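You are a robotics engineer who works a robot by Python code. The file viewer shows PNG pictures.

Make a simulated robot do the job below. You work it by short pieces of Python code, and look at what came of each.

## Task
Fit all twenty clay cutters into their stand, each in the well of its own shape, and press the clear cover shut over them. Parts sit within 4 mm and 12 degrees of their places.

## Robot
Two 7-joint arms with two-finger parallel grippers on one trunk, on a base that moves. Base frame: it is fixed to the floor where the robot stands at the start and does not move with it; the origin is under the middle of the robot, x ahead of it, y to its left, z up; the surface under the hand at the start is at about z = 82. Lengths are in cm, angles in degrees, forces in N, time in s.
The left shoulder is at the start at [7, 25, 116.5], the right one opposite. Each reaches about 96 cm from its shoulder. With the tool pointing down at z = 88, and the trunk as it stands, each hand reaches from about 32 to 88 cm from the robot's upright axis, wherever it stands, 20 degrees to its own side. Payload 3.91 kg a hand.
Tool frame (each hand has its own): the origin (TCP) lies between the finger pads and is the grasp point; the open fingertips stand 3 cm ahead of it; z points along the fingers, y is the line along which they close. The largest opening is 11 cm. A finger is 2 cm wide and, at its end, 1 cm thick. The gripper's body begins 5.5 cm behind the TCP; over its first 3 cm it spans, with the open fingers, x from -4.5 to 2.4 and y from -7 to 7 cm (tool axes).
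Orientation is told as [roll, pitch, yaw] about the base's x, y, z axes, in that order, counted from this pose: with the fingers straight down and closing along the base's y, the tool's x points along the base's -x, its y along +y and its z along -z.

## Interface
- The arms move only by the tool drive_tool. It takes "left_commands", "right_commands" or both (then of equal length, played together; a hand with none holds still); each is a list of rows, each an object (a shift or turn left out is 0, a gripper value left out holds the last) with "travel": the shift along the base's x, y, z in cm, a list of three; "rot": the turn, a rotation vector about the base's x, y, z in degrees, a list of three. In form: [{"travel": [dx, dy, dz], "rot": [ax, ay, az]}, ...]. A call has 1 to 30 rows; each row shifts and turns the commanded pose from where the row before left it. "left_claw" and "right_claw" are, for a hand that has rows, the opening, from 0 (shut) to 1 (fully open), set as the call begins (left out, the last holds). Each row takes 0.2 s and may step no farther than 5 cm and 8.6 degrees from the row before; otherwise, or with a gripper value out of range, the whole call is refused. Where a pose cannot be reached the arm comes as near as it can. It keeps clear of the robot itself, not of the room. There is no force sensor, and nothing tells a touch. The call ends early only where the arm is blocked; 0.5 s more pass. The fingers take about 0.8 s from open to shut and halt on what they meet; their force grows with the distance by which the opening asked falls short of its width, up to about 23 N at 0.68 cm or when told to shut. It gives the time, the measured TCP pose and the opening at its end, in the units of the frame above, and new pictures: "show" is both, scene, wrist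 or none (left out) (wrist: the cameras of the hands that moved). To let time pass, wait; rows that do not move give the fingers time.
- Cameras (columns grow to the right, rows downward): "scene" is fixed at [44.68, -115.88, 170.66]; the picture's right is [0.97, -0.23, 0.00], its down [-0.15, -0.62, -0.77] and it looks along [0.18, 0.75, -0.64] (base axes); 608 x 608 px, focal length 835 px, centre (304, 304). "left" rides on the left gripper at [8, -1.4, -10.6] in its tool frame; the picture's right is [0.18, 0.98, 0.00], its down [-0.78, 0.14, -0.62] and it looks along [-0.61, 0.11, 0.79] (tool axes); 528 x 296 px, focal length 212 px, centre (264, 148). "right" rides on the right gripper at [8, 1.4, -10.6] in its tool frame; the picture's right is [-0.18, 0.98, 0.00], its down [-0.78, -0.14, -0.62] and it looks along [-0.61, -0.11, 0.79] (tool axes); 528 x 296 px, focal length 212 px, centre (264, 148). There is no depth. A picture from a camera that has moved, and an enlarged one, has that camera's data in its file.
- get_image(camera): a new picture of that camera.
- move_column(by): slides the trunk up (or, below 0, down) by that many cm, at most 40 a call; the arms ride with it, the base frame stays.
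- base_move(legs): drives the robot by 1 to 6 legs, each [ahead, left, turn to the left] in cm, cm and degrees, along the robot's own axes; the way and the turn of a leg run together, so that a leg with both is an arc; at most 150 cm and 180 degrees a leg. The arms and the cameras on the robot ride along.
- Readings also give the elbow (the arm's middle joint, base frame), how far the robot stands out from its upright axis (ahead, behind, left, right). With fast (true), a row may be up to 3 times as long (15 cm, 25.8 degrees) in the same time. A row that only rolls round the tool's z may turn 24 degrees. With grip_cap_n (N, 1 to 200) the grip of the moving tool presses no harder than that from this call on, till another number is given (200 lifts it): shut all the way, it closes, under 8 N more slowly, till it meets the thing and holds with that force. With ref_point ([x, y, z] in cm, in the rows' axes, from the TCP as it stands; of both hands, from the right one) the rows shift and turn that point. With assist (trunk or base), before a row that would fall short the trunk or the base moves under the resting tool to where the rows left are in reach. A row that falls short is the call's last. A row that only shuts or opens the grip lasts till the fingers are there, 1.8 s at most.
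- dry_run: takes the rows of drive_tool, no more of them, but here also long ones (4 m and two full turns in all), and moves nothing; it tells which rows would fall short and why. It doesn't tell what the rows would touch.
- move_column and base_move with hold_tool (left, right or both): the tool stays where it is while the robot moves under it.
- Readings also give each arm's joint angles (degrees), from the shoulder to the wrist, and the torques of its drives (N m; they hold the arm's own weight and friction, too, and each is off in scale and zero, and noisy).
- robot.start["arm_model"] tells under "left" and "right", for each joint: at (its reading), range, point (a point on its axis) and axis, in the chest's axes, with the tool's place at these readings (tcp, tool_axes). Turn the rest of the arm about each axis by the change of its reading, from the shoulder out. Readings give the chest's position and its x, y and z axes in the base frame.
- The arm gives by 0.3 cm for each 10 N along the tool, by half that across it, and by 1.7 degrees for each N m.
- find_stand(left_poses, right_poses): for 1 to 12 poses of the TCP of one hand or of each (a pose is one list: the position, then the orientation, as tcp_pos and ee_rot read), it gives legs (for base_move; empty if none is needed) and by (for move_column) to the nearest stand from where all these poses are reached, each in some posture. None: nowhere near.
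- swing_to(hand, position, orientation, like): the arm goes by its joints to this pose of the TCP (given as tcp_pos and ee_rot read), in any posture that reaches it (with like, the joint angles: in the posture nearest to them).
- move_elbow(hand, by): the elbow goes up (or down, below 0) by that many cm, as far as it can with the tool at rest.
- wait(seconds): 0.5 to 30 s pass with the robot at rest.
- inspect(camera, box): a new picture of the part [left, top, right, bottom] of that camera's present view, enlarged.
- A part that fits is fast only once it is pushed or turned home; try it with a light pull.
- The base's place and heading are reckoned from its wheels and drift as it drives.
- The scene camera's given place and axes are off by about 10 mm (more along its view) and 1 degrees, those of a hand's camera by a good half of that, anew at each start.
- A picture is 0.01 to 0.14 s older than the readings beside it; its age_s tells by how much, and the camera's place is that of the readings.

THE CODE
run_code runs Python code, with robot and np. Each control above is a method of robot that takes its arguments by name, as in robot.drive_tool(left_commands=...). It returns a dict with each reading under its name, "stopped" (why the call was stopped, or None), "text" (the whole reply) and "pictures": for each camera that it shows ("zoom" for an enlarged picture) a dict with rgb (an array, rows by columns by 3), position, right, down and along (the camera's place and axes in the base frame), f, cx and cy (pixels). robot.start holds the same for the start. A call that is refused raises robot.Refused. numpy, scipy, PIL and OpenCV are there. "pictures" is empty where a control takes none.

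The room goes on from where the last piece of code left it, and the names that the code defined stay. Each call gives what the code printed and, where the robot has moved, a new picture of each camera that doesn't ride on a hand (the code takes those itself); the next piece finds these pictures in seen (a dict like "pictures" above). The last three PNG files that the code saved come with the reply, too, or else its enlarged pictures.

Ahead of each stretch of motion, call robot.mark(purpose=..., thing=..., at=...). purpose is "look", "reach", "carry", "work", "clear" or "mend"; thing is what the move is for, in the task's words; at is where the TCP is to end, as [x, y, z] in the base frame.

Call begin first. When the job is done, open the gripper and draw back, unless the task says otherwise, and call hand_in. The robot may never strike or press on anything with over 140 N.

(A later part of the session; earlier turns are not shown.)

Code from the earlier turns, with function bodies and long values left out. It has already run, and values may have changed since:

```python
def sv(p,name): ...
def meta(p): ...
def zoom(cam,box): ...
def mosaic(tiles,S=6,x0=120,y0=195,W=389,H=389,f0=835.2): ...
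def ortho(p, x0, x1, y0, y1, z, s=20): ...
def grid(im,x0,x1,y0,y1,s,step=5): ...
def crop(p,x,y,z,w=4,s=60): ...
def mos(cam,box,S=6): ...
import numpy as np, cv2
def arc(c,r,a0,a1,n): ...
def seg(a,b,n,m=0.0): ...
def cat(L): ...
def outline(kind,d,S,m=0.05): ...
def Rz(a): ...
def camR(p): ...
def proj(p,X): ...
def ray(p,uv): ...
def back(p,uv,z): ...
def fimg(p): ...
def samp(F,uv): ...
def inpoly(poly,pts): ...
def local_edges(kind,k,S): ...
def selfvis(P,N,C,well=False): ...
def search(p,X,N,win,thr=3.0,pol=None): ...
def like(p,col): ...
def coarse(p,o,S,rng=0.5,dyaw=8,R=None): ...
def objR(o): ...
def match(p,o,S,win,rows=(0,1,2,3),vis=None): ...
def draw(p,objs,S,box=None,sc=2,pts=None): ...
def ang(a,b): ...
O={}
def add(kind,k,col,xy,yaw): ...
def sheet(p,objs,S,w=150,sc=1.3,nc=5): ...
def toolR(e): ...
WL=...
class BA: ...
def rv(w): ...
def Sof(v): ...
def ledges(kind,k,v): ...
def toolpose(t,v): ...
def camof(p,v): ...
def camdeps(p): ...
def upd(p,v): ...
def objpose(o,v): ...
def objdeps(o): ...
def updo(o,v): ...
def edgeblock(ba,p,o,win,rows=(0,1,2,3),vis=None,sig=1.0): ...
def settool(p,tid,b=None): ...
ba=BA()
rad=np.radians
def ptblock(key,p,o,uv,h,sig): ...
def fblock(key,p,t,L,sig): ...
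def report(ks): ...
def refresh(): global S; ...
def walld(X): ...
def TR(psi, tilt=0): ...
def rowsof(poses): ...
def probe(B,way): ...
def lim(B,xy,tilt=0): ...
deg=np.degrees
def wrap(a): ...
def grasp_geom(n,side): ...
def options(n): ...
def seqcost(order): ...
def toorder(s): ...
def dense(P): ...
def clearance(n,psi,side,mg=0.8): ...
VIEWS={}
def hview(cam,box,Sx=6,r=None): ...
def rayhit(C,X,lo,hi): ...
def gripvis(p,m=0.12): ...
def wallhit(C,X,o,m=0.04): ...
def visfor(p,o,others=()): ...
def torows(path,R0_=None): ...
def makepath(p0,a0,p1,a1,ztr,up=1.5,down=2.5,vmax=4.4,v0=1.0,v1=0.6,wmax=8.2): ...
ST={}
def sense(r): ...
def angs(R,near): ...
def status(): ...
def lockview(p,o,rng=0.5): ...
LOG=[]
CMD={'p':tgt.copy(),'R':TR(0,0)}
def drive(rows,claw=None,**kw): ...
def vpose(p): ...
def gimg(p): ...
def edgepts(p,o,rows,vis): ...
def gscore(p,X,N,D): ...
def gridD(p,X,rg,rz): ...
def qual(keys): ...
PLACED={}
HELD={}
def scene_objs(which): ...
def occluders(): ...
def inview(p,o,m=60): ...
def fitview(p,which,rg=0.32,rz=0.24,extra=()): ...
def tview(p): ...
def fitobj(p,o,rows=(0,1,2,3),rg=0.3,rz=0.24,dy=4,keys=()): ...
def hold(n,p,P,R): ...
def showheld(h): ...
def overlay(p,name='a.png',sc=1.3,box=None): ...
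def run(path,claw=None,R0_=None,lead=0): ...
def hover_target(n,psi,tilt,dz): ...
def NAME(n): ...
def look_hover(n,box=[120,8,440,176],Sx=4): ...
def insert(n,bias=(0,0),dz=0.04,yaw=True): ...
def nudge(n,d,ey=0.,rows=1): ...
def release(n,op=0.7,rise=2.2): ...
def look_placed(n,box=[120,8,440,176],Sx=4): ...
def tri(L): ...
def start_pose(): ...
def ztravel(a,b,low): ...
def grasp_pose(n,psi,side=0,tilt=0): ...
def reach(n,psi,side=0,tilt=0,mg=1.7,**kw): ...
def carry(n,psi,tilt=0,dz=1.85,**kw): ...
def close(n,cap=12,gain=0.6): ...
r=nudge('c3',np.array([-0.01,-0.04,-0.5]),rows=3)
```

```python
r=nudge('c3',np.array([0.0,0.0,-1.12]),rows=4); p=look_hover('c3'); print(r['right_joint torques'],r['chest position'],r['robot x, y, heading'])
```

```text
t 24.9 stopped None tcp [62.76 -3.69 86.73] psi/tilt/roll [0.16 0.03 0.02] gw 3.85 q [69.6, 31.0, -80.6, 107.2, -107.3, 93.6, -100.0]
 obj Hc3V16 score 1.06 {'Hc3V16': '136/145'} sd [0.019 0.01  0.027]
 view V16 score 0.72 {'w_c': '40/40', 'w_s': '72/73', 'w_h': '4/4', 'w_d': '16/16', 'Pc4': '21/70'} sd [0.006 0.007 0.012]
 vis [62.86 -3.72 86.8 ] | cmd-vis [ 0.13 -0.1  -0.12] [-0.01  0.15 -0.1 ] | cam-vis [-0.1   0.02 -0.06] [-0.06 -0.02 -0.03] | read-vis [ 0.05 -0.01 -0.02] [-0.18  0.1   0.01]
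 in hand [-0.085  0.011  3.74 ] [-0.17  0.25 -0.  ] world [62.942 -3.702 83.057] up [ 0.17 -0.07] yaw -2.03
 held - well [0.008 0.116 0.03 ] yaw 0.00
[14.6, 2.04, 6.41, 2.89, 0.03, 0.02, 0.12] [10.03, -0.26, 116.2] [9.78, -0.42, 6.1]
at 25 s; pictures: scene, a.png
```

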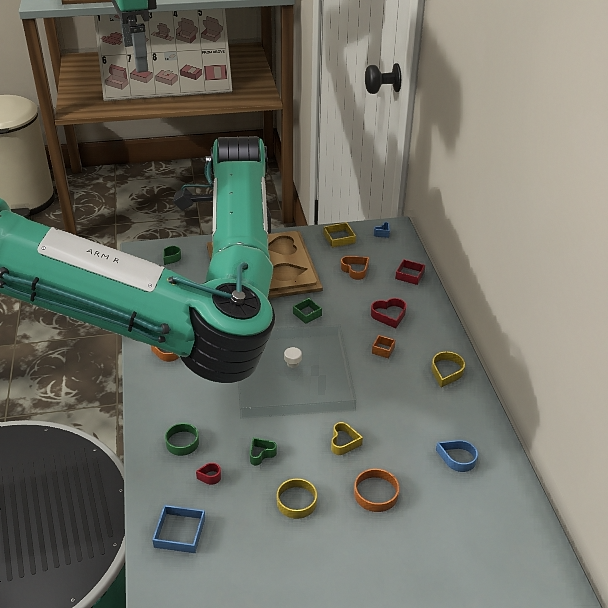

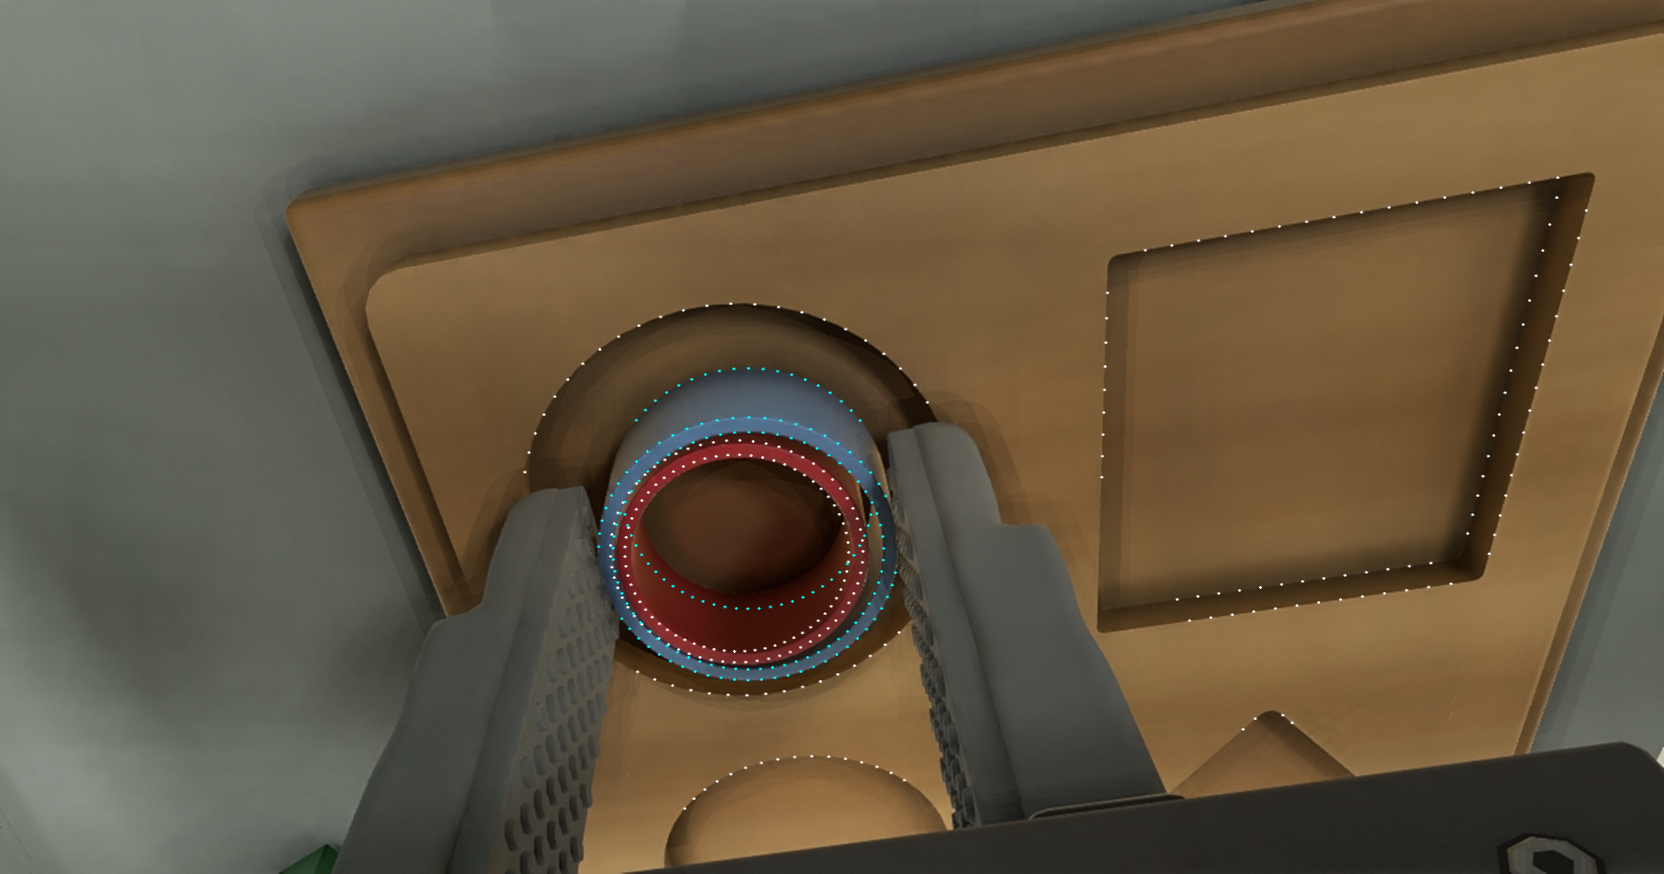

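```python
r=nudge('c3',np.array([0.0,-0.10,0]),rows=2); p=look_hover('c3')
r=release('c3'); p=look_placed('c3')
```

```text
t 25.7 stopped None tcp [62.88 -3.86 86.7 ] psi/tilt/roll [0.23 0.09 0.02] gw 3.82 q [69.6, 31.2, -80.6, 107.2, -107.3, 93.5, -100.2]
 obj Hc3V17 score 1.06 {'Hc3V17': '133/143'} sd [0.019 0.01  0.027]
 view V17 score 0.71 {'w_c': '39/40', 'w_s': '77/78', 'w_h': '6/6', 'w_d': '16/16', 'Pc4': '20/73'} sd [0.006 0.006 0.012]
 vis [62.9  -3.84 86.79] | cmd-vis [ 0.08 -0.07 -0.11] [-0.05  0.23 -0.12] | cam-vis [-0.02 -0.02 -0.08] [-0.1  -0.02  0.01] | read-vis [-0.09 -0.12  0.04] [-0.12  0.17 -0.01]
 in hand [-0.088  0.013  3.739] [-0.17  0.12 -0.  ] world [62.996 -3.822 83.047] up [-0.03 -0.11] yaw -2.01
 held - well [ 0.062 -0.005  0.021] yaw 0.00
t 27.3 stopped None tcp [62.96 -3.9  89.13] psi/tilt/roll [0.26 0.05 0.03] gw 4.54 q [71.3, 31.3, -79.4, 108.0, -105.1, 95.3, -99.7]
 view V18 score 0.86 {'w_c': '56/56', 'w_s': '74/75', 'w_h': '14/14', 'w_d': '35/36'} sd [0.01  0.011 0.013]
 vis [62.96 -3.93 89.05] | cmd-vis [ 0.03  0.01 -0.17] [ 0.03  0.16 -0.08] | cam-vis [0.   0.03 0.08] [-0.01 -0.04  0.09] | read-vis [ 0.05 -0.08  0.  ] [-0.04  0.11  0.02]
 obj Pc3 score 1.23 {'Pc3': '135/145'} sd [0.005 0.006 0.002]
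 obj Pc4 score 1.22 {'Pc4': '118/127'} sd [0.005 0.006 0.002]
   c3 off [ 0.077 -0.039] yaw 0.00
   c4 off [0.05 0.04] yaw 0.00
at 27 s; pictures: scene, a.png
```

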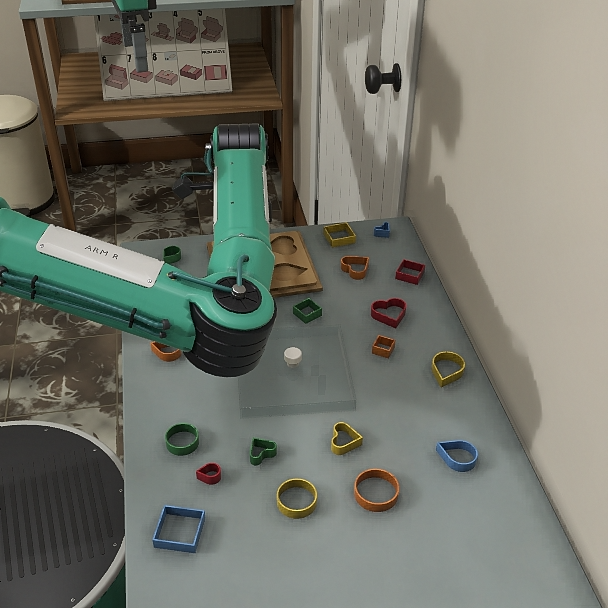

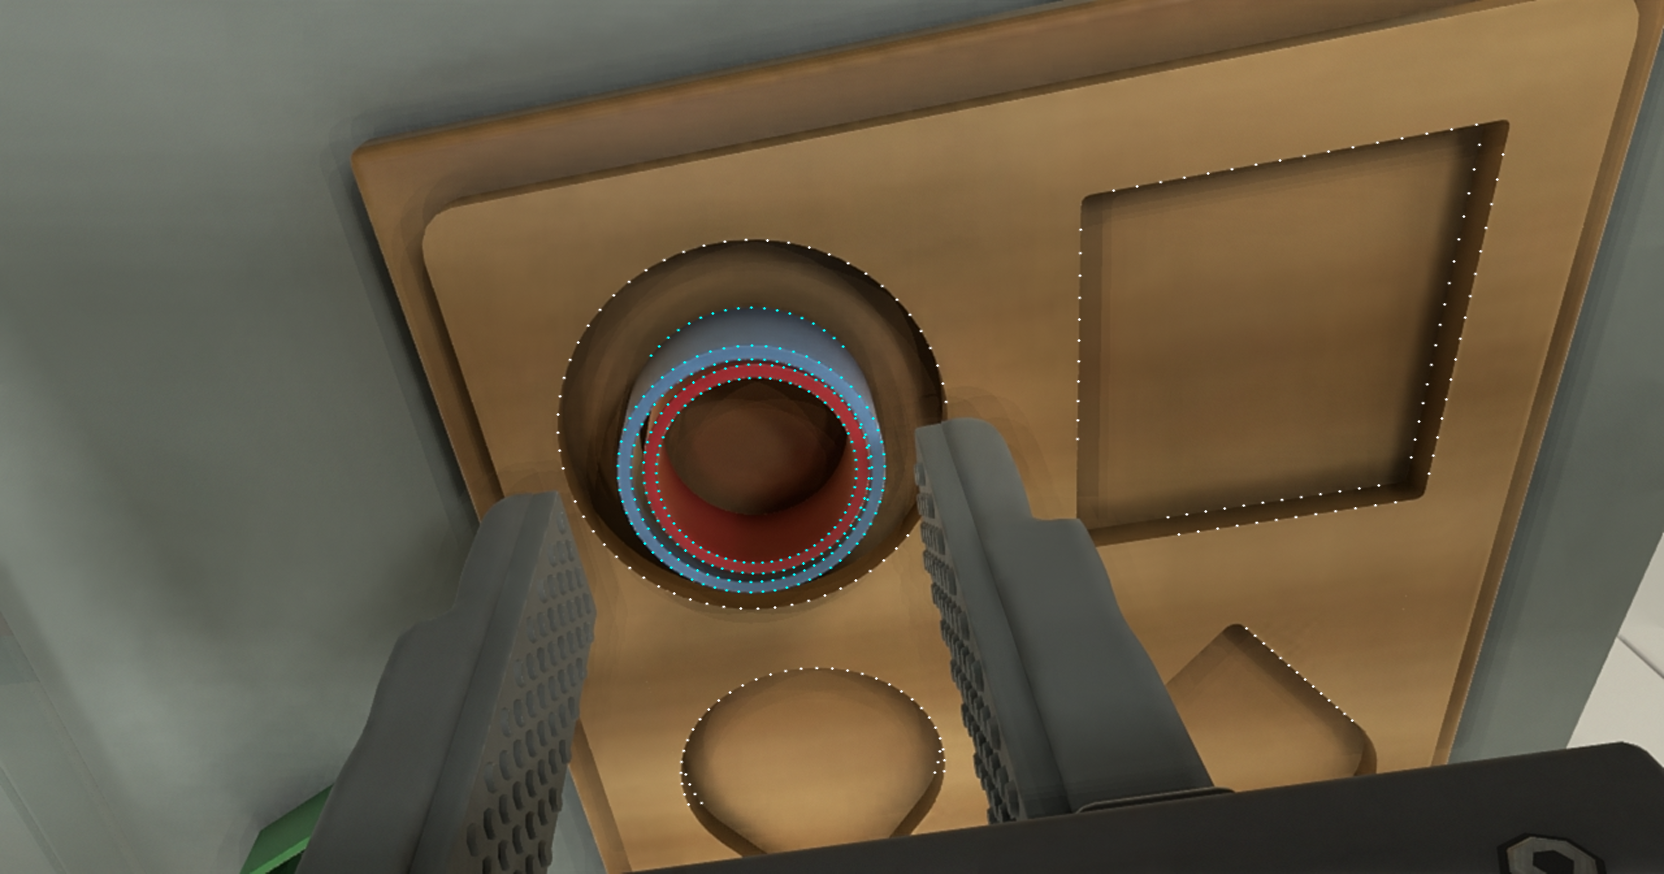

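```python
BS={'b':np.array([0.11,-0.06,-0.13])}
def inner(n):
    m=n[0]+str(int(n[1])+1); W=WL[n[0]]; per=90 if n[0]=='s' else 360
    if m not in PLACED: return np.zeros(2),0.
    o=PLACED[m]; return (o['pos']-W['pos'])[:2],(0 if n[0]=='c' else (deg(o['yaw']-W['yaw'])+per/2)%per-per/2)
def carry(n,psi,tilt=0,dz=1.82,split=False,**kw):
    tg,psi=hover_target(n,psi,tilt,dz); io,iy=inner(n); tg[:2]+=0.7*io; s=CMD['p']-BS['b']
    if np.linalg.norm(s-ST['vp'])>0.45: print('start from vis',(s-ST['vp']).round(2)); s=ST['vp']
    pth=makepath(s,ST['a'],tg+[0,0,1.2],(psi,tilt),ztravel(s,tg,91.8),**{'up':2.2,'down':0.8,'v1':0.55,**kw})
    pth+=[(tg+[0,0,z],psi,tilt) for z in (0.75,0.4,0.15,0)]
    robot.mark(purpose='carry',thing=NAME(n),at=[float(x) for x in tg-[0,0,dz]])
    if len(pth)>31:
        k=len(pth)-29; d=robot.dry_run(right_commands=rowsof([(q,TR(a,b)) for q,a,b in pth[::2]]))['text']; assert 'every row' in d,d
        k=max(k,4); run(pth[:k],None,ST['vR']); return run(pth[k-1:])
    return run(pth,None,ST['vR'])
def fetch(n,a,b,side=0,tilt=0,**kw):
    reach(n,a,side,tilt); assert np.abs(ST['tg']-ST['vp']).max()<0.45
    close(n); assert abs(ST['gw']-grasp_geom(n,side)[1])<0.2
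    carry(n,b,tilt,**kw); look_hover(n); io,iy=inner(n); print(' held - inner',(ST['e'][:2]-io).round(3),'yaw %.2f'%(ST['ey']-iy))
fetch('c2',0,0)
```

```text
t 31.1 stopped None tcp [ 48.25 -36.21  85.96] psi/tilt/roll [ 0.21 -0.04  0.12] gw 6.15 q [56.4, 89.1, -79.6, 135.2, -107.3, 74.2, -125.7]
 view V19 score 0.70 {'o_c2': '158/168'} sd [0.012 0.009 0.022]
 vis [ 48.16 -36.36  85.92] | cmd-vis [ 0.06 -0.15 -0.27] [-0.06  0.08 -0.29] | cam-vis [0.08 0.15 0.05] [ 0.03 -0.04  0.  ] | read-vis [0.02 0.05 0.03] [ 0.01  0.02 -0.01]
 target-vis [-0.04 -0.12 -0.12]
t 32.4 stopped None tcp [ 48.14 -36.4   85.79] psi/tilt/roll [-0.28  0.    0.04] gw 4.43 q [56.3, 89.2, -79.6, 135.3, -107.3, 74.1, -125.3]
 expected width 4.49 corr [-0.02 -0.07 -0.07]
 obj Hc2V20 score 0.95 {'Hc2V20': '148/160'} sd [0.017 0.008 0.027]
 view V20 score 1.00 {'o_d4': '14/14'} sd [0.089 0.083 0.12 ]
 in hand [-0.     0.009  3.828] [-0.02 -0.28  0.  ] world [ 48.147 -36.386  81.961] up [-0.36  0.03] yaw -1.39
t 36.5 stopped None tcp [63.1  -3.87 88.58] psi/tilt/roll [-0.3   0.06  0.03] gw 4.43 q [71.3, 31.1, -80.3, 107.6, -105.4, 94.5, -99.3]
 obj Hc2V21 score 1.02 {'Hc2V21': '132/148'} sd [0.017 0.008 0.027]
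 view V21 score 0.74 {'w_c': '30/30', 'w_s': '72/74', 'w_h': '12/12', 'w_d': '26/28', 'Pc4': '56/66', 'Pc3': '54/60'} sd [0.008 0.007 0.01 ]
 vis [63.   -3.79 88.58] | cmd-vis [ 0.1  -0.13 -0.03] [0.05 0.03 0.02] | cam-vis [ 0.1  -0.08 -0.  ] [ 0.15 -0.11  0.  ] | read-vis [-0.04  0.02 -0.04] [0.11 0.05 0.01]
 in hand [-0.004  0.015  3.824] [-0.13 -0.15 -0.  ] world [63.003 -3.78  84.754] up [-0.18  0.08] yaw -1.42
 held - well [0.069 0.038 1.728] yaw 0.00
 held - inner [-0.008  0.077] yaw 0.00
at 36 s; pictures: scene, b.png, a.png
```

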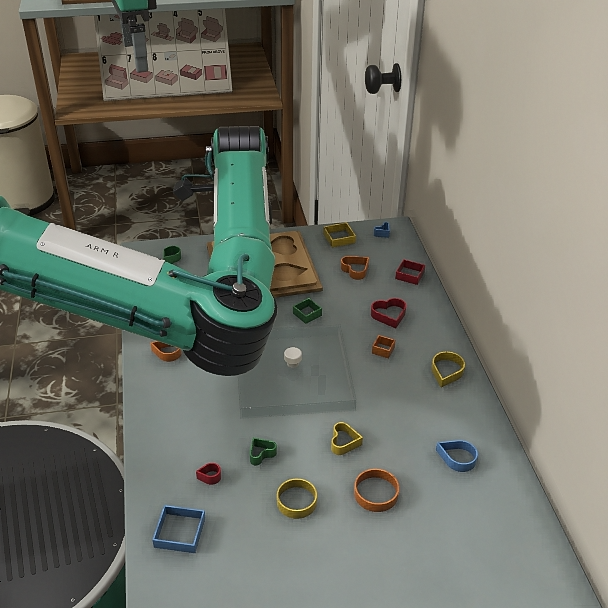

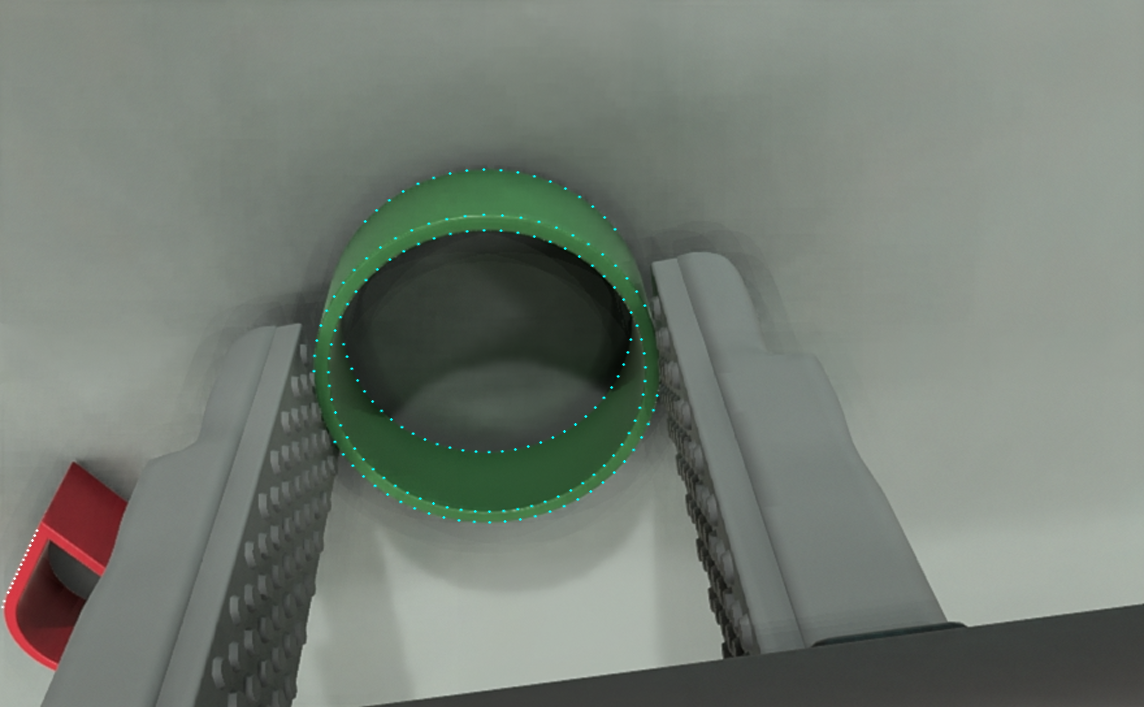

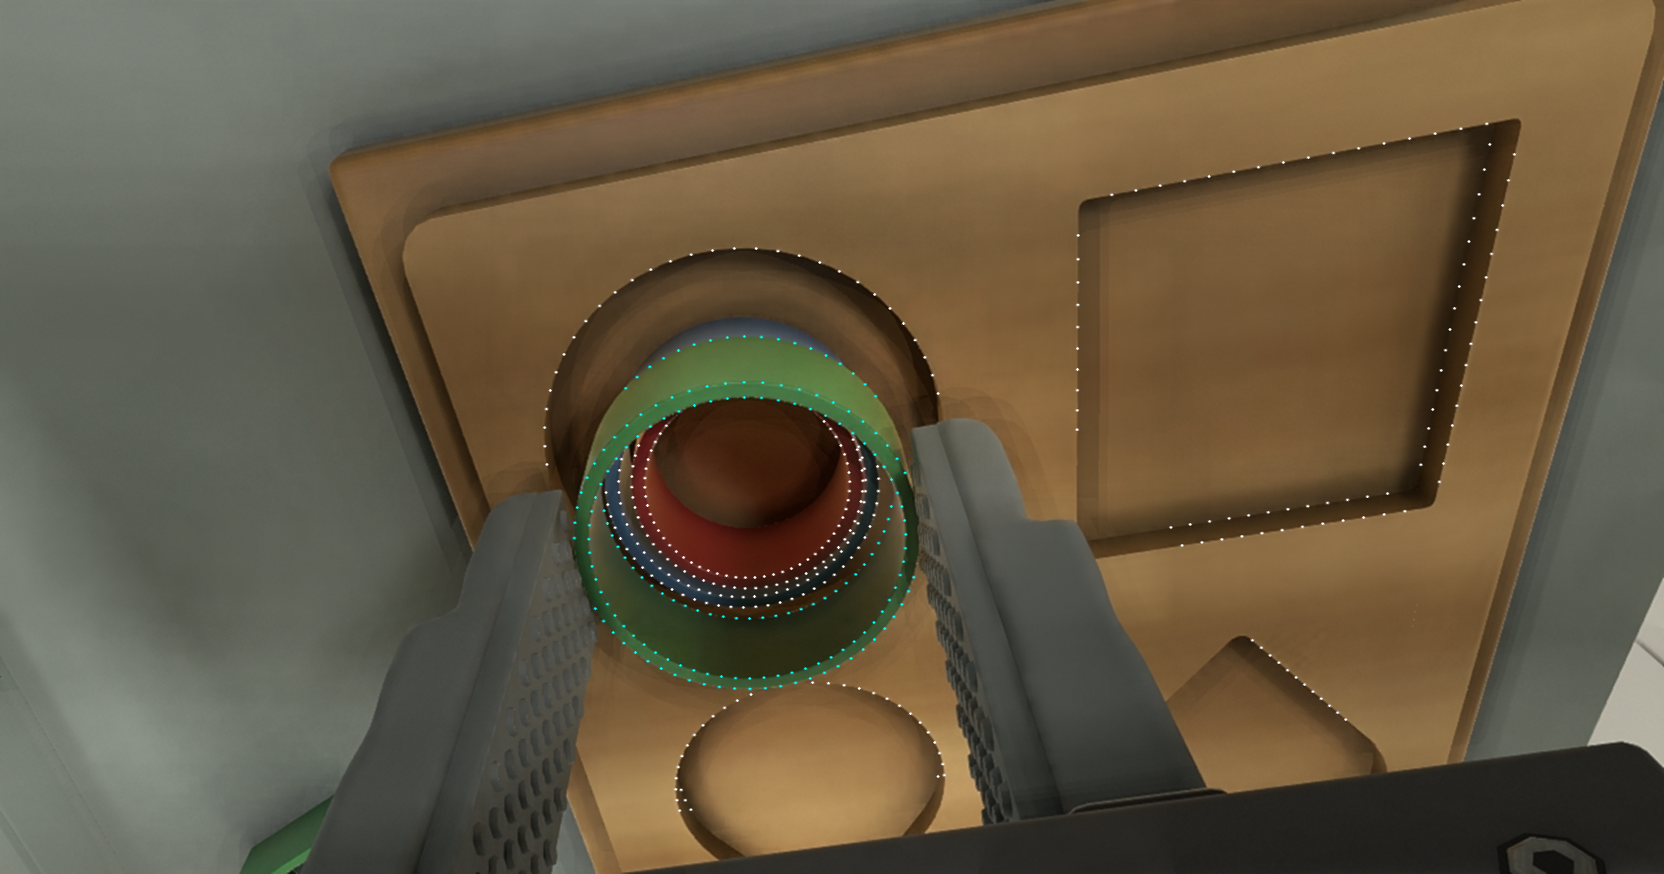

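```python
def step(n,aim,aimyaw,H,fr,gain=1.0,latrows=1):
    """move the held cutter to offset aim (from the well), height H; fr: share of the descent per row"""
    e=ST['e']; c=np.r_[(np.asarray(aim)-e[:2])*gain,0]; ey=aimyaw-ST['ey']; h=HELD[n]
    if abs(ey)<0.25: ey=0.
    arm=h['pos']-ST['vp']; c-=Rz(rad(ey))@arm-arm; D=e[2]-H
    rows=[{'travel':[float(c[0]/latrows*(i<latrows)),float(c[1]/latrows*(i<latrows)),float(-D*f)],'rot':[0,0,float(ey/latrows*(i<latrows))]} for i,f in enumerate(fr)]
    robot.mark(purpose='carry',thing=NAME(n),at=[float(x) for x in ST['vp']+c-[0,0,e[2]]])
    print(' step',c[:2].round(3),round(-D,2),'yaw %.2f'%ey); r=drive(rows); ST['a']=(ST['a'][0]+ey,ST['a'][1]); status()
    q0=ba.v[h['id']].copy(); look_hover(n); dq=ba.v[HELD[n]['id']]-q0; ST['slip']=max(np.abs(dq[:3]).max(),np.abs(dq[3:5]).max()*3); ST['short']=ST['e'][2]-H
    print(' slip %.2f short %.2f'%(ST['slip'],ST['short']))
def enter(n,H=None,w=0.8,gain=0.8):
    io,iy=inner(n); step(n,io*w,iy*w,H or (0.85 if n[1]=='0' else 1.1),(0.1,0.25,0.35,0.3),gain)
def seat(n,gain=0.8):
    step(n,np.zeros(2),0.,0.04,(0.12,0.28,0.33,0.2,0.07),gain,latrows=1 if n[1]=='0' else 2)
enter('c2')
```

```text
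step [-0.006 -0.055] -0.63 yaw 0.00
t 37.9 stopped None tcp [63.01 -3.93 88.04] psi/tilt/roll [-0.26  0.02 -0.04] gw 4.43 q [70.9, 31.3, -80.6, 107.5, -105.9, 94.0, -99.4]
 obj Hc2V22 score 1.01 {'Hc2V22': '131/154'} sd [0.017 0.009 0.027]
 view V22 score 0.72 {'w_c': '28/28', 'w_s': '70/73', 'w_h': '10/10', 'w_d': '27/27', 'Pc4': '81/90', 'Pc3': '57/67'} sd [0.007 0.006 0.01 ]
 vis [62.99 -3.89 88.  ] | cmd-vis [ 0.1  -0.07 -0.08] [0.04 0.05 0.03] | cam-vis [ 0.02 -0.04  0.04] [ 0.07 -0.05  0.07] | read-vis [-0.12 -0.02 -0.05] [ 0.1  -0.03  0.02]
 in hand [0.004 0.014 3.809] [-0.08 -0.12 -0.  ] world [62.981 -3.886 84.191] up [-0.17  0.11] yaw -1.43
 held - well [ 0.047 -0.069  1.164] yaw 0.00
 slip 0.01 short 0.06
at 38 s; pictures: scene, a.png
```

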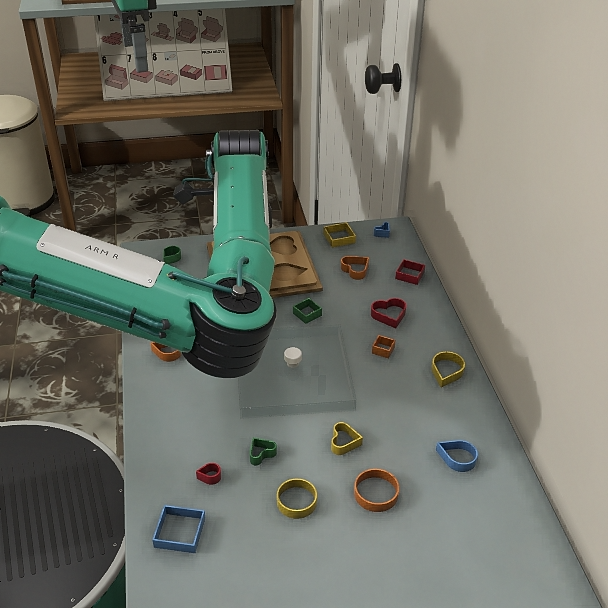

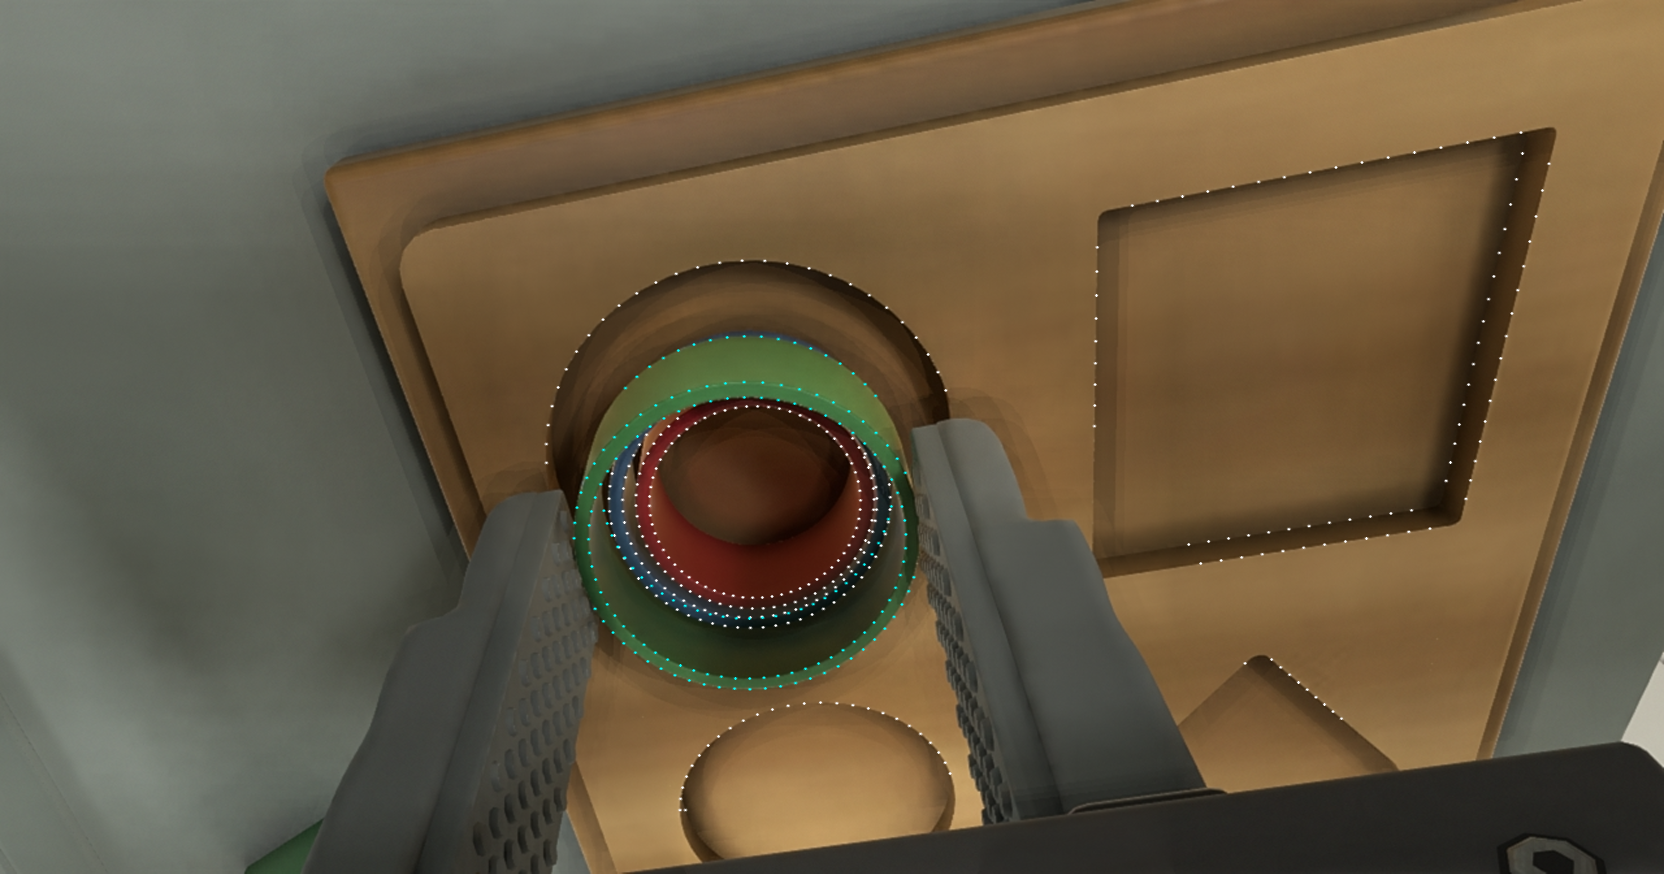

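```python
step('c2',np.array([-0.01,-0.09]),0.,0.06,(0.12,0.28,0.33,0.2,0.07),1.0,2)
```

```text
step [-0.057 -0.021] -1.1 yaw 0.00
t 39.3 stopped None tcp [62.76 -4.01 87.02] psi/tilt/roll [-0.31 -0.02  0.08] gw 4.43 q [70.1, 31.4, -81.1, 107.5, -106.8, 93.2, -99.5]
 obj Hc2V23 score 0.89 {'Hc2V23': '132/146'} sd [0.018 0.008 0.026]
 view V23 score 0.69 {'w_c': '28/29', 'w_s': '70/71', 'w_h': '4/4', 'w_d': '18/18', 'Pc4': '39/117', 'Pc3': '27/73'} sd [0.006 0.006 0.012]
 vis [62.82 -3.97 87.01] | cmd-vis [ 0.22 -0.02 -0.2 ] [0.06 0.02 0.04] | cam-vis [-0.06 -0.04  0.02] [ 0.2  -0.03  0.02] | read-vis [-0.01 -0.01  0.01] [ 0.12 -0.06  0.03]
 in hand [-0.003  0.016  3.819] [-0.11 -0.23 -0.  ] world [62.816 -3.96  83.195] up [-0.26  0.1 ] yaw -1.44
 held - well [-0.118 -0.143  0.169] yaw 0.00
 slip 0.01 short 0.11
at 39 s; pictures: scene, a.png
```

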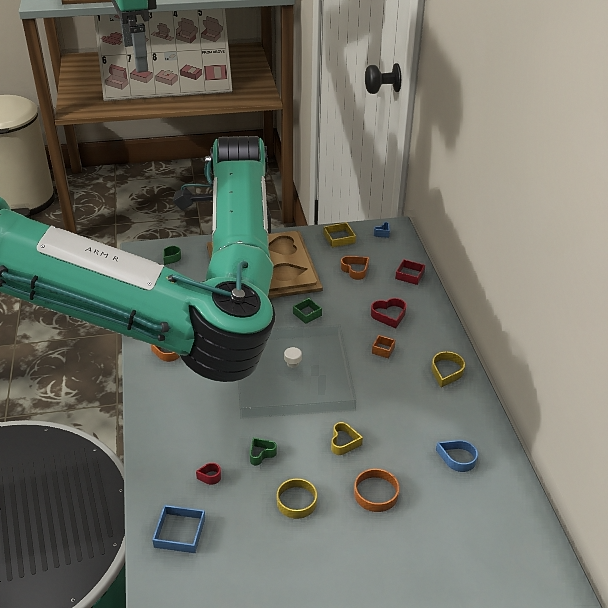

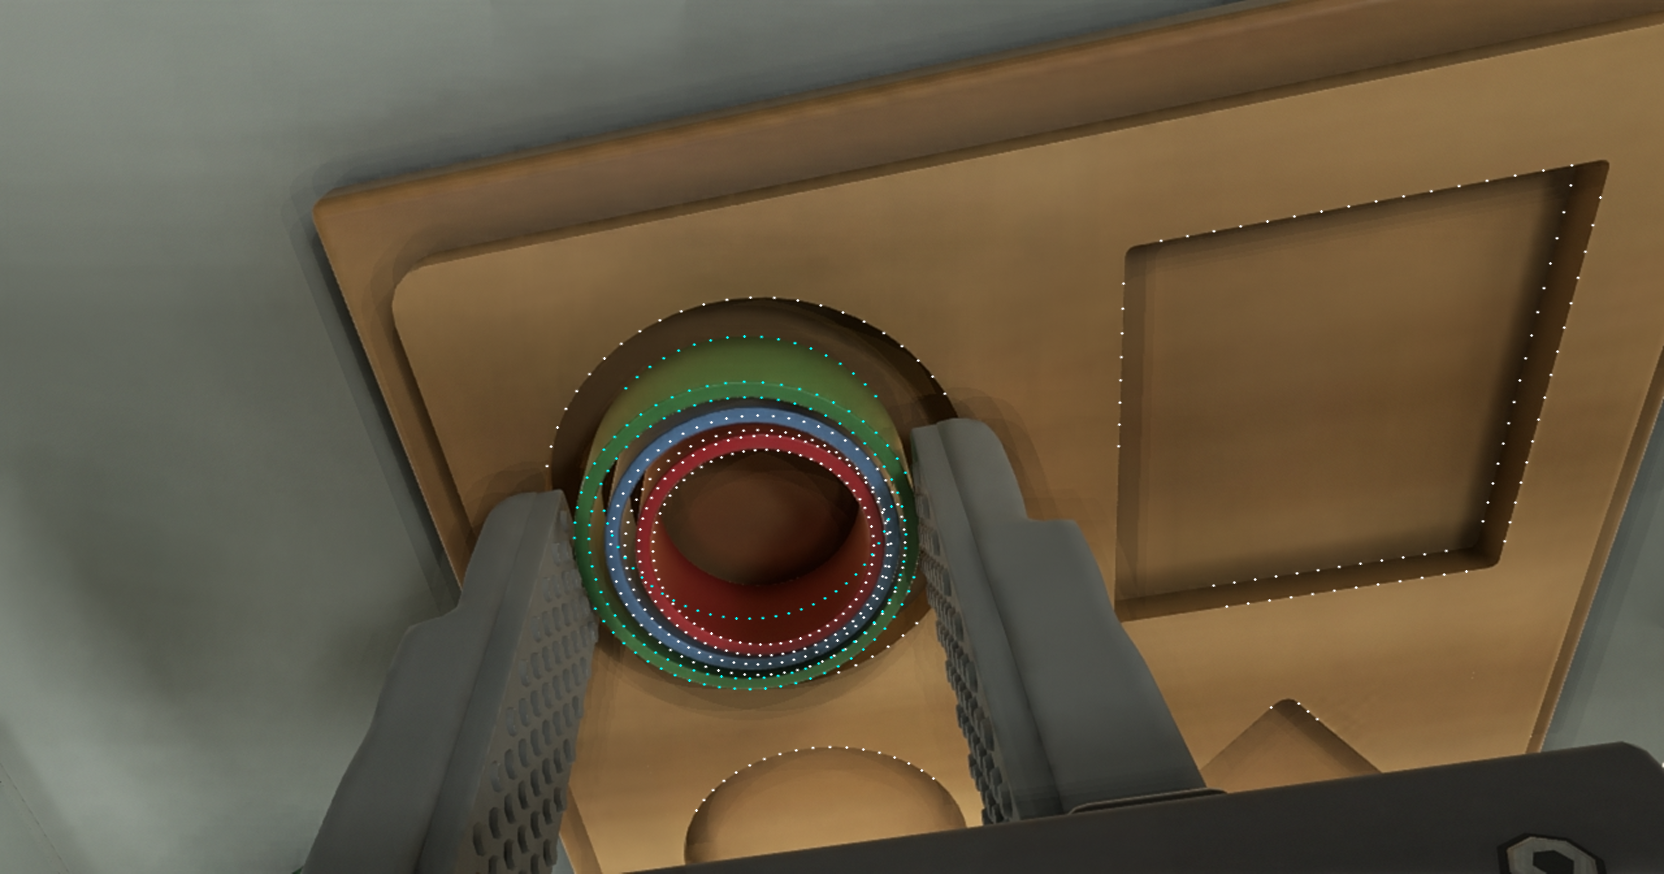

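```python
BS['log']=[l[1]-l[3] for l in LOG if 58<l[3][0]<76 and l[3][1]>-9]
def bias():
    L=np.array([l[1]-l[3] for l in LOG if 58<l[3][0]<76 and l[3][1]>-9]); w=0.9**np.arange(len(L))[::-1]; return (L*w[:,None]).sum(0)/w.sum()
def step(n,aim,aimyaw,H,fr,rho=0.5,latrows=1):
    e=ST['e']; dev=(CMD['p']-ST['vp'])-bias(); c=np.r_[np.asarray(aim)-e[:2]-(1-rho)*dev[:2],0]; ey=aimyaw-ST['ey']; h=HELD[n]
    if abs(ey)<0.25: ey=0.
    arm=h['pos']-ST['vp']; c-=Rz(rad(ey))@arm-arm; D=e[2]-H+0.7*dev[2]
    rows=[{'travel':[float(c[0]/latrows*(i<latrows)),float(c[1]/latrows*(i<latrows)),float(-D*f)],'rot':[0,0,float(ey/latrows*(i<latrows))]} for i,f in enumerate(fr)]
    robot.mark(purpose='carry',thing=NAME(n),at=[float(x) for x in ST['vp']+c-[0,0,e[2]]])
    print(' step',c[:2].round(3),round(-D,2),'yaw %.2f'%ey,'dev',dev.round(2)); r=drive(rows); ST['a']=(ST['a'][0]+ey,ST['a'][1]); status()
    q0=ba.v[h['id']].copy(); look_hover(n); dq=ba.v[HELD[n]['id']]-q0; ST['slip']=max(np.abs(dq[:3]).max(),np.abs(dq[3:5]).max()*3); ST['short']=ST['e'][2]-H
    print(' slip %.2f short %.2f'%(ST['slip'],ST['short']))
def enter(n,H=None,w=0.8):
    io,iy=inner(n); step(n,io*w,iy*w,H or (0.85 if n[1]=='0' else 1.1),(0.1,0.25,0.35,0.3),rho=0.75)
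def seat(n):
    step(n,np.zeros(2),0.,0.04,(0.12,0.28,0.33,0.2,0.07),0.6 if n[1]=='0' else 0.35,latrows=1 if n[1]=='0' else 2)
def centre(n): step(n,np.zeros(2),0.,0.04,(0.5,0.5),0.5,2)
centre('c2')
if np.linalg.norm(ST['e'][:2])<0.13: release('c2'); look_placed('c2')
```

```text
step [0.066 0.136] -0.09 yaw 0.00 dev [ 0.1   0.01 -0.06]
t 40.2 stopped None tcp [62.91 -3.82 86.74] psi/tilt/roll [-0.28 -0.16  0.03] gw 4.43 q [70.0, 31.2, -81.2, 107.1, -106.9, 93.1, -99.5]
 obj Hc2V24 score 0.90 {'Hc2V24': '127/140'} sd [0.018 0.009 0.025]
 view V24 score 0.70 {'w_c': '29/30', 'w_s': '70/70', 'w_h': '3/3', 'w_d': '18/18', 'Pc4': '42/119', 'Pc3': '22/64'} sd [0.006 0.006 0.011]
 vis [62.92 -3.85 86.91] | cmd-vis [ 0.18 -0.   -0.19] [ 0.04 -0.03  0.05] | cam-vis [-0.01  0.03 -0.17] [0.13 0.05 0.05] | read-vis [-0.03  0.09  0.02] [ 0.1  -0.01  0.04]
 in hand [0.004 0.019 3.804] [-0.24 -0.25 -0.  ] world [62.907 -3.841 83.105] up [-0.22 -0.05] yaw -1.45
 held - well [-0.027 -0.024  0.079] yaw 0.00
 slip 0.02 short 0.04
t 41.9 stopped None tcp [62.77 -3.8  89.21] psi/tilt/roll [-0.4   0.07 -0.04] gw 5.15 q [71.8, 31.3, -80.0, 108.1, -104.8, 95.0, -98.9]
 view V25 score 0.85 {'w_c': '60/60', 'w_s': '71/72', 'w_h': '7/7', 'w_d': '35/35'} sd [0.01  0.011 0.013]
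 vis [62.85 -3.84 89.16] | cmd-vis [ 0.25 -0.02 -0.24] [-0.    0.1   0.08] | cam-vis [-0.08  0.03  0.05] [ 0.02 -0.05 -0.03] | read-vis [-0.08  0.01  0.03] [0.06 0.12 0.07]
 obj Pc2 score 1.11 {'Pc2': '118/143'} sd [0.005 0.006 0.002]
 obj Pc3 score 1.28 {'Pc3': '123/128'} sd [0.005 0.005 0.002]
 obj Pc4 score 1.22 {'Pc4': '115/128'} sd [0.005 0.006 0.002]
   c2 off [-0.028  0.009] yaw 0.00
   c3 off [-0.038 -0.093] yaw 0.00
   c4 off [ 0.023 -0.006] yaw 0.00
at 42 s; pictures: scene, a.png
```

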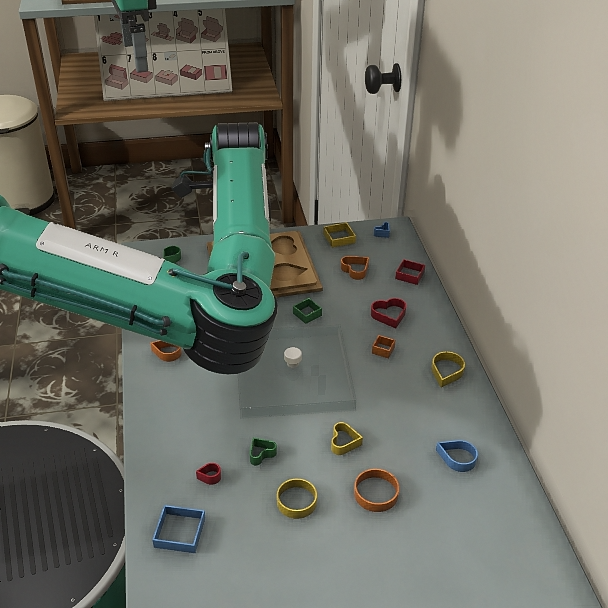

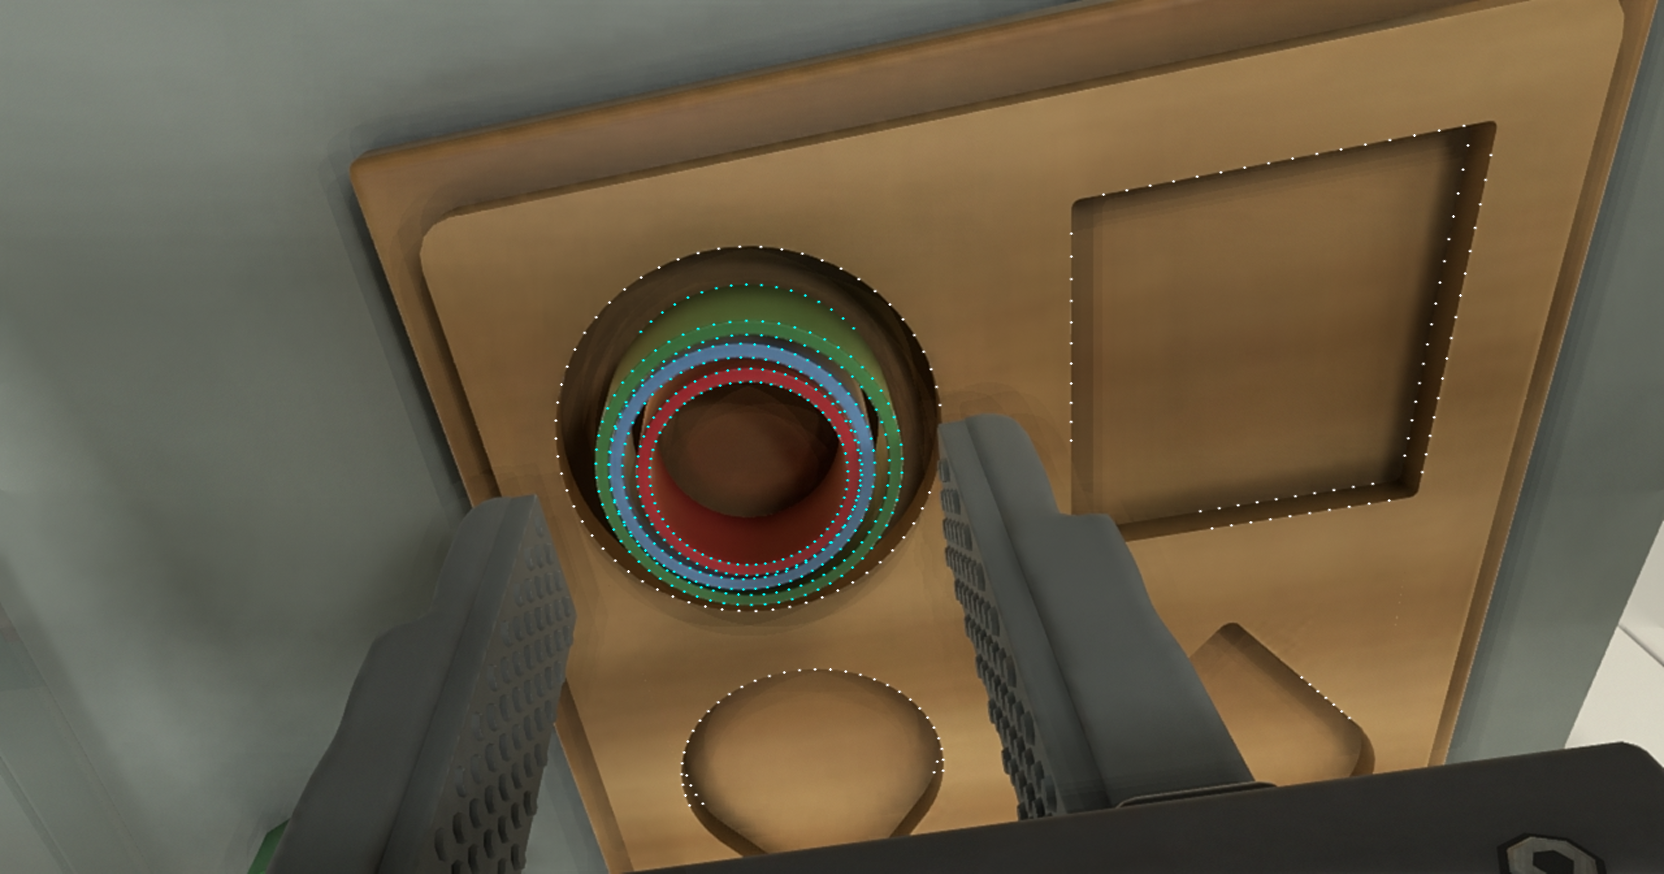

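```python
def regress():
    Y=[];X=[]
    for a,b in zip(LOG[:-1],LOG[1:]):
        if np.linalg.norm(b[1]-a[1])>2.5 or np.linalg.norm(b[1]-a[1])<1e-6 or a[3][0]<58 or a[3][0]>76 or a[3][1]<-9: continue
        A,Bv=VIEWS[a[0]],VIEWS[b[0]]; res=(b[3]-a[3])-(b[1]-a[1]); Y.append(res)
        X.append(np.stack([A['rd'][0]-a[3],A['tp']-a[3],Bv['rd'][0]-b[3],Bv['tp']-b[3],a[1]-a[3]-np.array([.13,-.05,-.16])],1))
    Y=np.array(Y).ravel(); X=np.array(X).reshape(-1,5)
    for cols in ([0],[1],[2],[3],[4],[0,4],[0,1,4]):
        c=np.linalg.lstsq(X[:,cols],Y,rcond=None)[0]; r_=Y-X[:,cols]@c; print(cols,c.round(2),(r_.std()*np.sqrt(np.diag(np.linalg.inv(X[:,cols].T@X[:,cols])))).round(2),r_.std().round(3),Y.std().round(3))
regress()
```

```text
[0] [0.33] [0.18] 0.064 0.068
[1] [-0.16] [0.16] 0.067 0.068
[2] [-0.22] [0.18] 0.066 0.068
[3] [0.21] [0.16] 0.066 0.068
[4] [0.55] [0.15] 0.059 0.068
[0, 4] [0.21 0.5 ] [0.17 0.15] 0.057 0.068
[0, 1, 4] [ 0.21 -0.13  0.49] [0.16 0.13 0.15] 0.057 0.068
at 42 s; pictures: none, as the robot has not moved
```

```python
def start_pose():
    s=CMD['p']-bias()
    return s if np.linalg.norm(s-ST['vp'])<0.35 else ST['vp']
_carry=carry
def carry(*a,**k):
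    BS['b']=bias(); return _carry(*a,**k)
def grasp_pose(n,psi,side=0,tilt=0):
    o=O[n]; g,w=grasp_geom(n,side); G=o['pos']+Rz(o['yaw'])@np.r_[g,0]; R=TR(psi,tilt)
    tipz=0.8+abs(np.sin(rad(tilt)))*0.85; zt_=R[:,2]; tip=G+[0,0,tipz]+zt_*np.r_[1,1,0]*(1.35-tipz)
    return tip-2.95*zt_,w
def reach(n,psi,side=0,tilt=0,mg=1.7,**kw):
    ST['side']=side; tg,w=grasp_pose(n,psi,side,tilt); s=start_pose(); ST['tg']=tg
    pth=makepath(s,ST['a'],tg-[0,0,0.06],(psi,tilt),ztravel(s,tg,90.5),**{'up':0.3,'down':2.5,**kw})
    robot.mark(purpose='reach',thing=NAME(n),at=[float(x) for x in tg])
    if len(pth)>31:
        k=max(len(pth)-29,4); run(pth[:k],w+mg,ST['vR']); r=run(pth[k-1:])
    else: r=run(pth,w+mg,ST['vR'])
    p=hview('right',[170,30,390,176],4,r=r); fitview(p,'table'); vpose(p); ST['view']=p; print(' target-vis',(tg-ST['vp']).round(2)); overlay(p,'c.png'); return p
fetch('c1',0,0)
```

```text
t 46.3 stopped None tcp [ 61.09 -49.77  85.78] psi/tilt/roll [ 0.19  0.16 -0.18] gw 6.75 q [58.9, 86.0, -74.5, 105.8, -96.6, 75.4, -153.9]
 view V26 score 0.92 {'o_c1': '172/178', 'o_h3': '17/24'} sd [0.008 0.007 0.01 ]
 vis [ 61.   -49.75  85.73] | cmd-vis [ 0.22  0.02 -0.16] [ 0.11  0.24 -0.04] | cam-vis [ 0.09 -0.01  0.05] [-0.07 -0.02  0.07] | read-vis [-0.02  0.04  0.06] [0.01 0.04 0.18]
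 target-vis [0.08 0.05 0.06]
t 47.5 stopped None tcp [ 60.89 -49.58  85.68] psi/tilt/roll [0.17 0.01 0.  ] gw 5.02 q [58.9, 85.9, -74.5, 105.6, -96.4, 75.5, -154.0]
 expected width 5.09 corr [0. 0. 0.]
 obj Hc1V27 score 1.24 {'Hc1V27': '162/167'} sd [0.016 0.007 0.025]
 view V27 score 0.76 {'o_h3': '10/13'} sd [0.034 0.049 0.099]
 in hand [-0.077  0.004  3.723] [ 0.09 -0.19  0.  ] world [ 61.146 -49.605  81.935] up [-0.04 -0.04] yaw 1.06
t 52.6 stopped None tcp [62.86 -3.88 88.5 ] psi/tilt/roll [-0.19 -0.08 -0.07] gw 5.02 q [70.9, 31.1, -80.0, 107.7, -105.7, 94.7, -99.3]
 obj Hc1V28 score 1.05 {'Hc1V28': '145/160'} sd [0.016 0.007 0.025]
 view V28 score 0.72 {'w_c': '38/41', 'w_s': '70/71', 'w_h': '6/6', 'w_d': '21/21', 'Pc4': '79/105', 'Pc3': '78/91', 'Pc2': '52/62'} sd [0.008 0.007 0.01 ]
 vis [62.9  -3.78 88.42] | cmd-vis [ 0.07 -0.06 -0.01] [0.25 0.15 0.28] | cam-vis [-0.04 -0.09  0.08] [ 0.07 -0.    0.13] | read-vis [ 0.04 -0.05 -0.06] [ 0.04 -0.09 -0.08]
 in hand [-0.075  0.016  3.705] [ 0.01 -0.22 -0.  ] world [62.972 -3.778 84.717] up [0.01 0.04] yaw 0.55
 held - well [0.038 0.039 1.691] yaw 0.00
 held - inner [0.066 0.03 ] yaw 0.00
at 53 s; pictures: scene, c.png, b.png, a.png
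```

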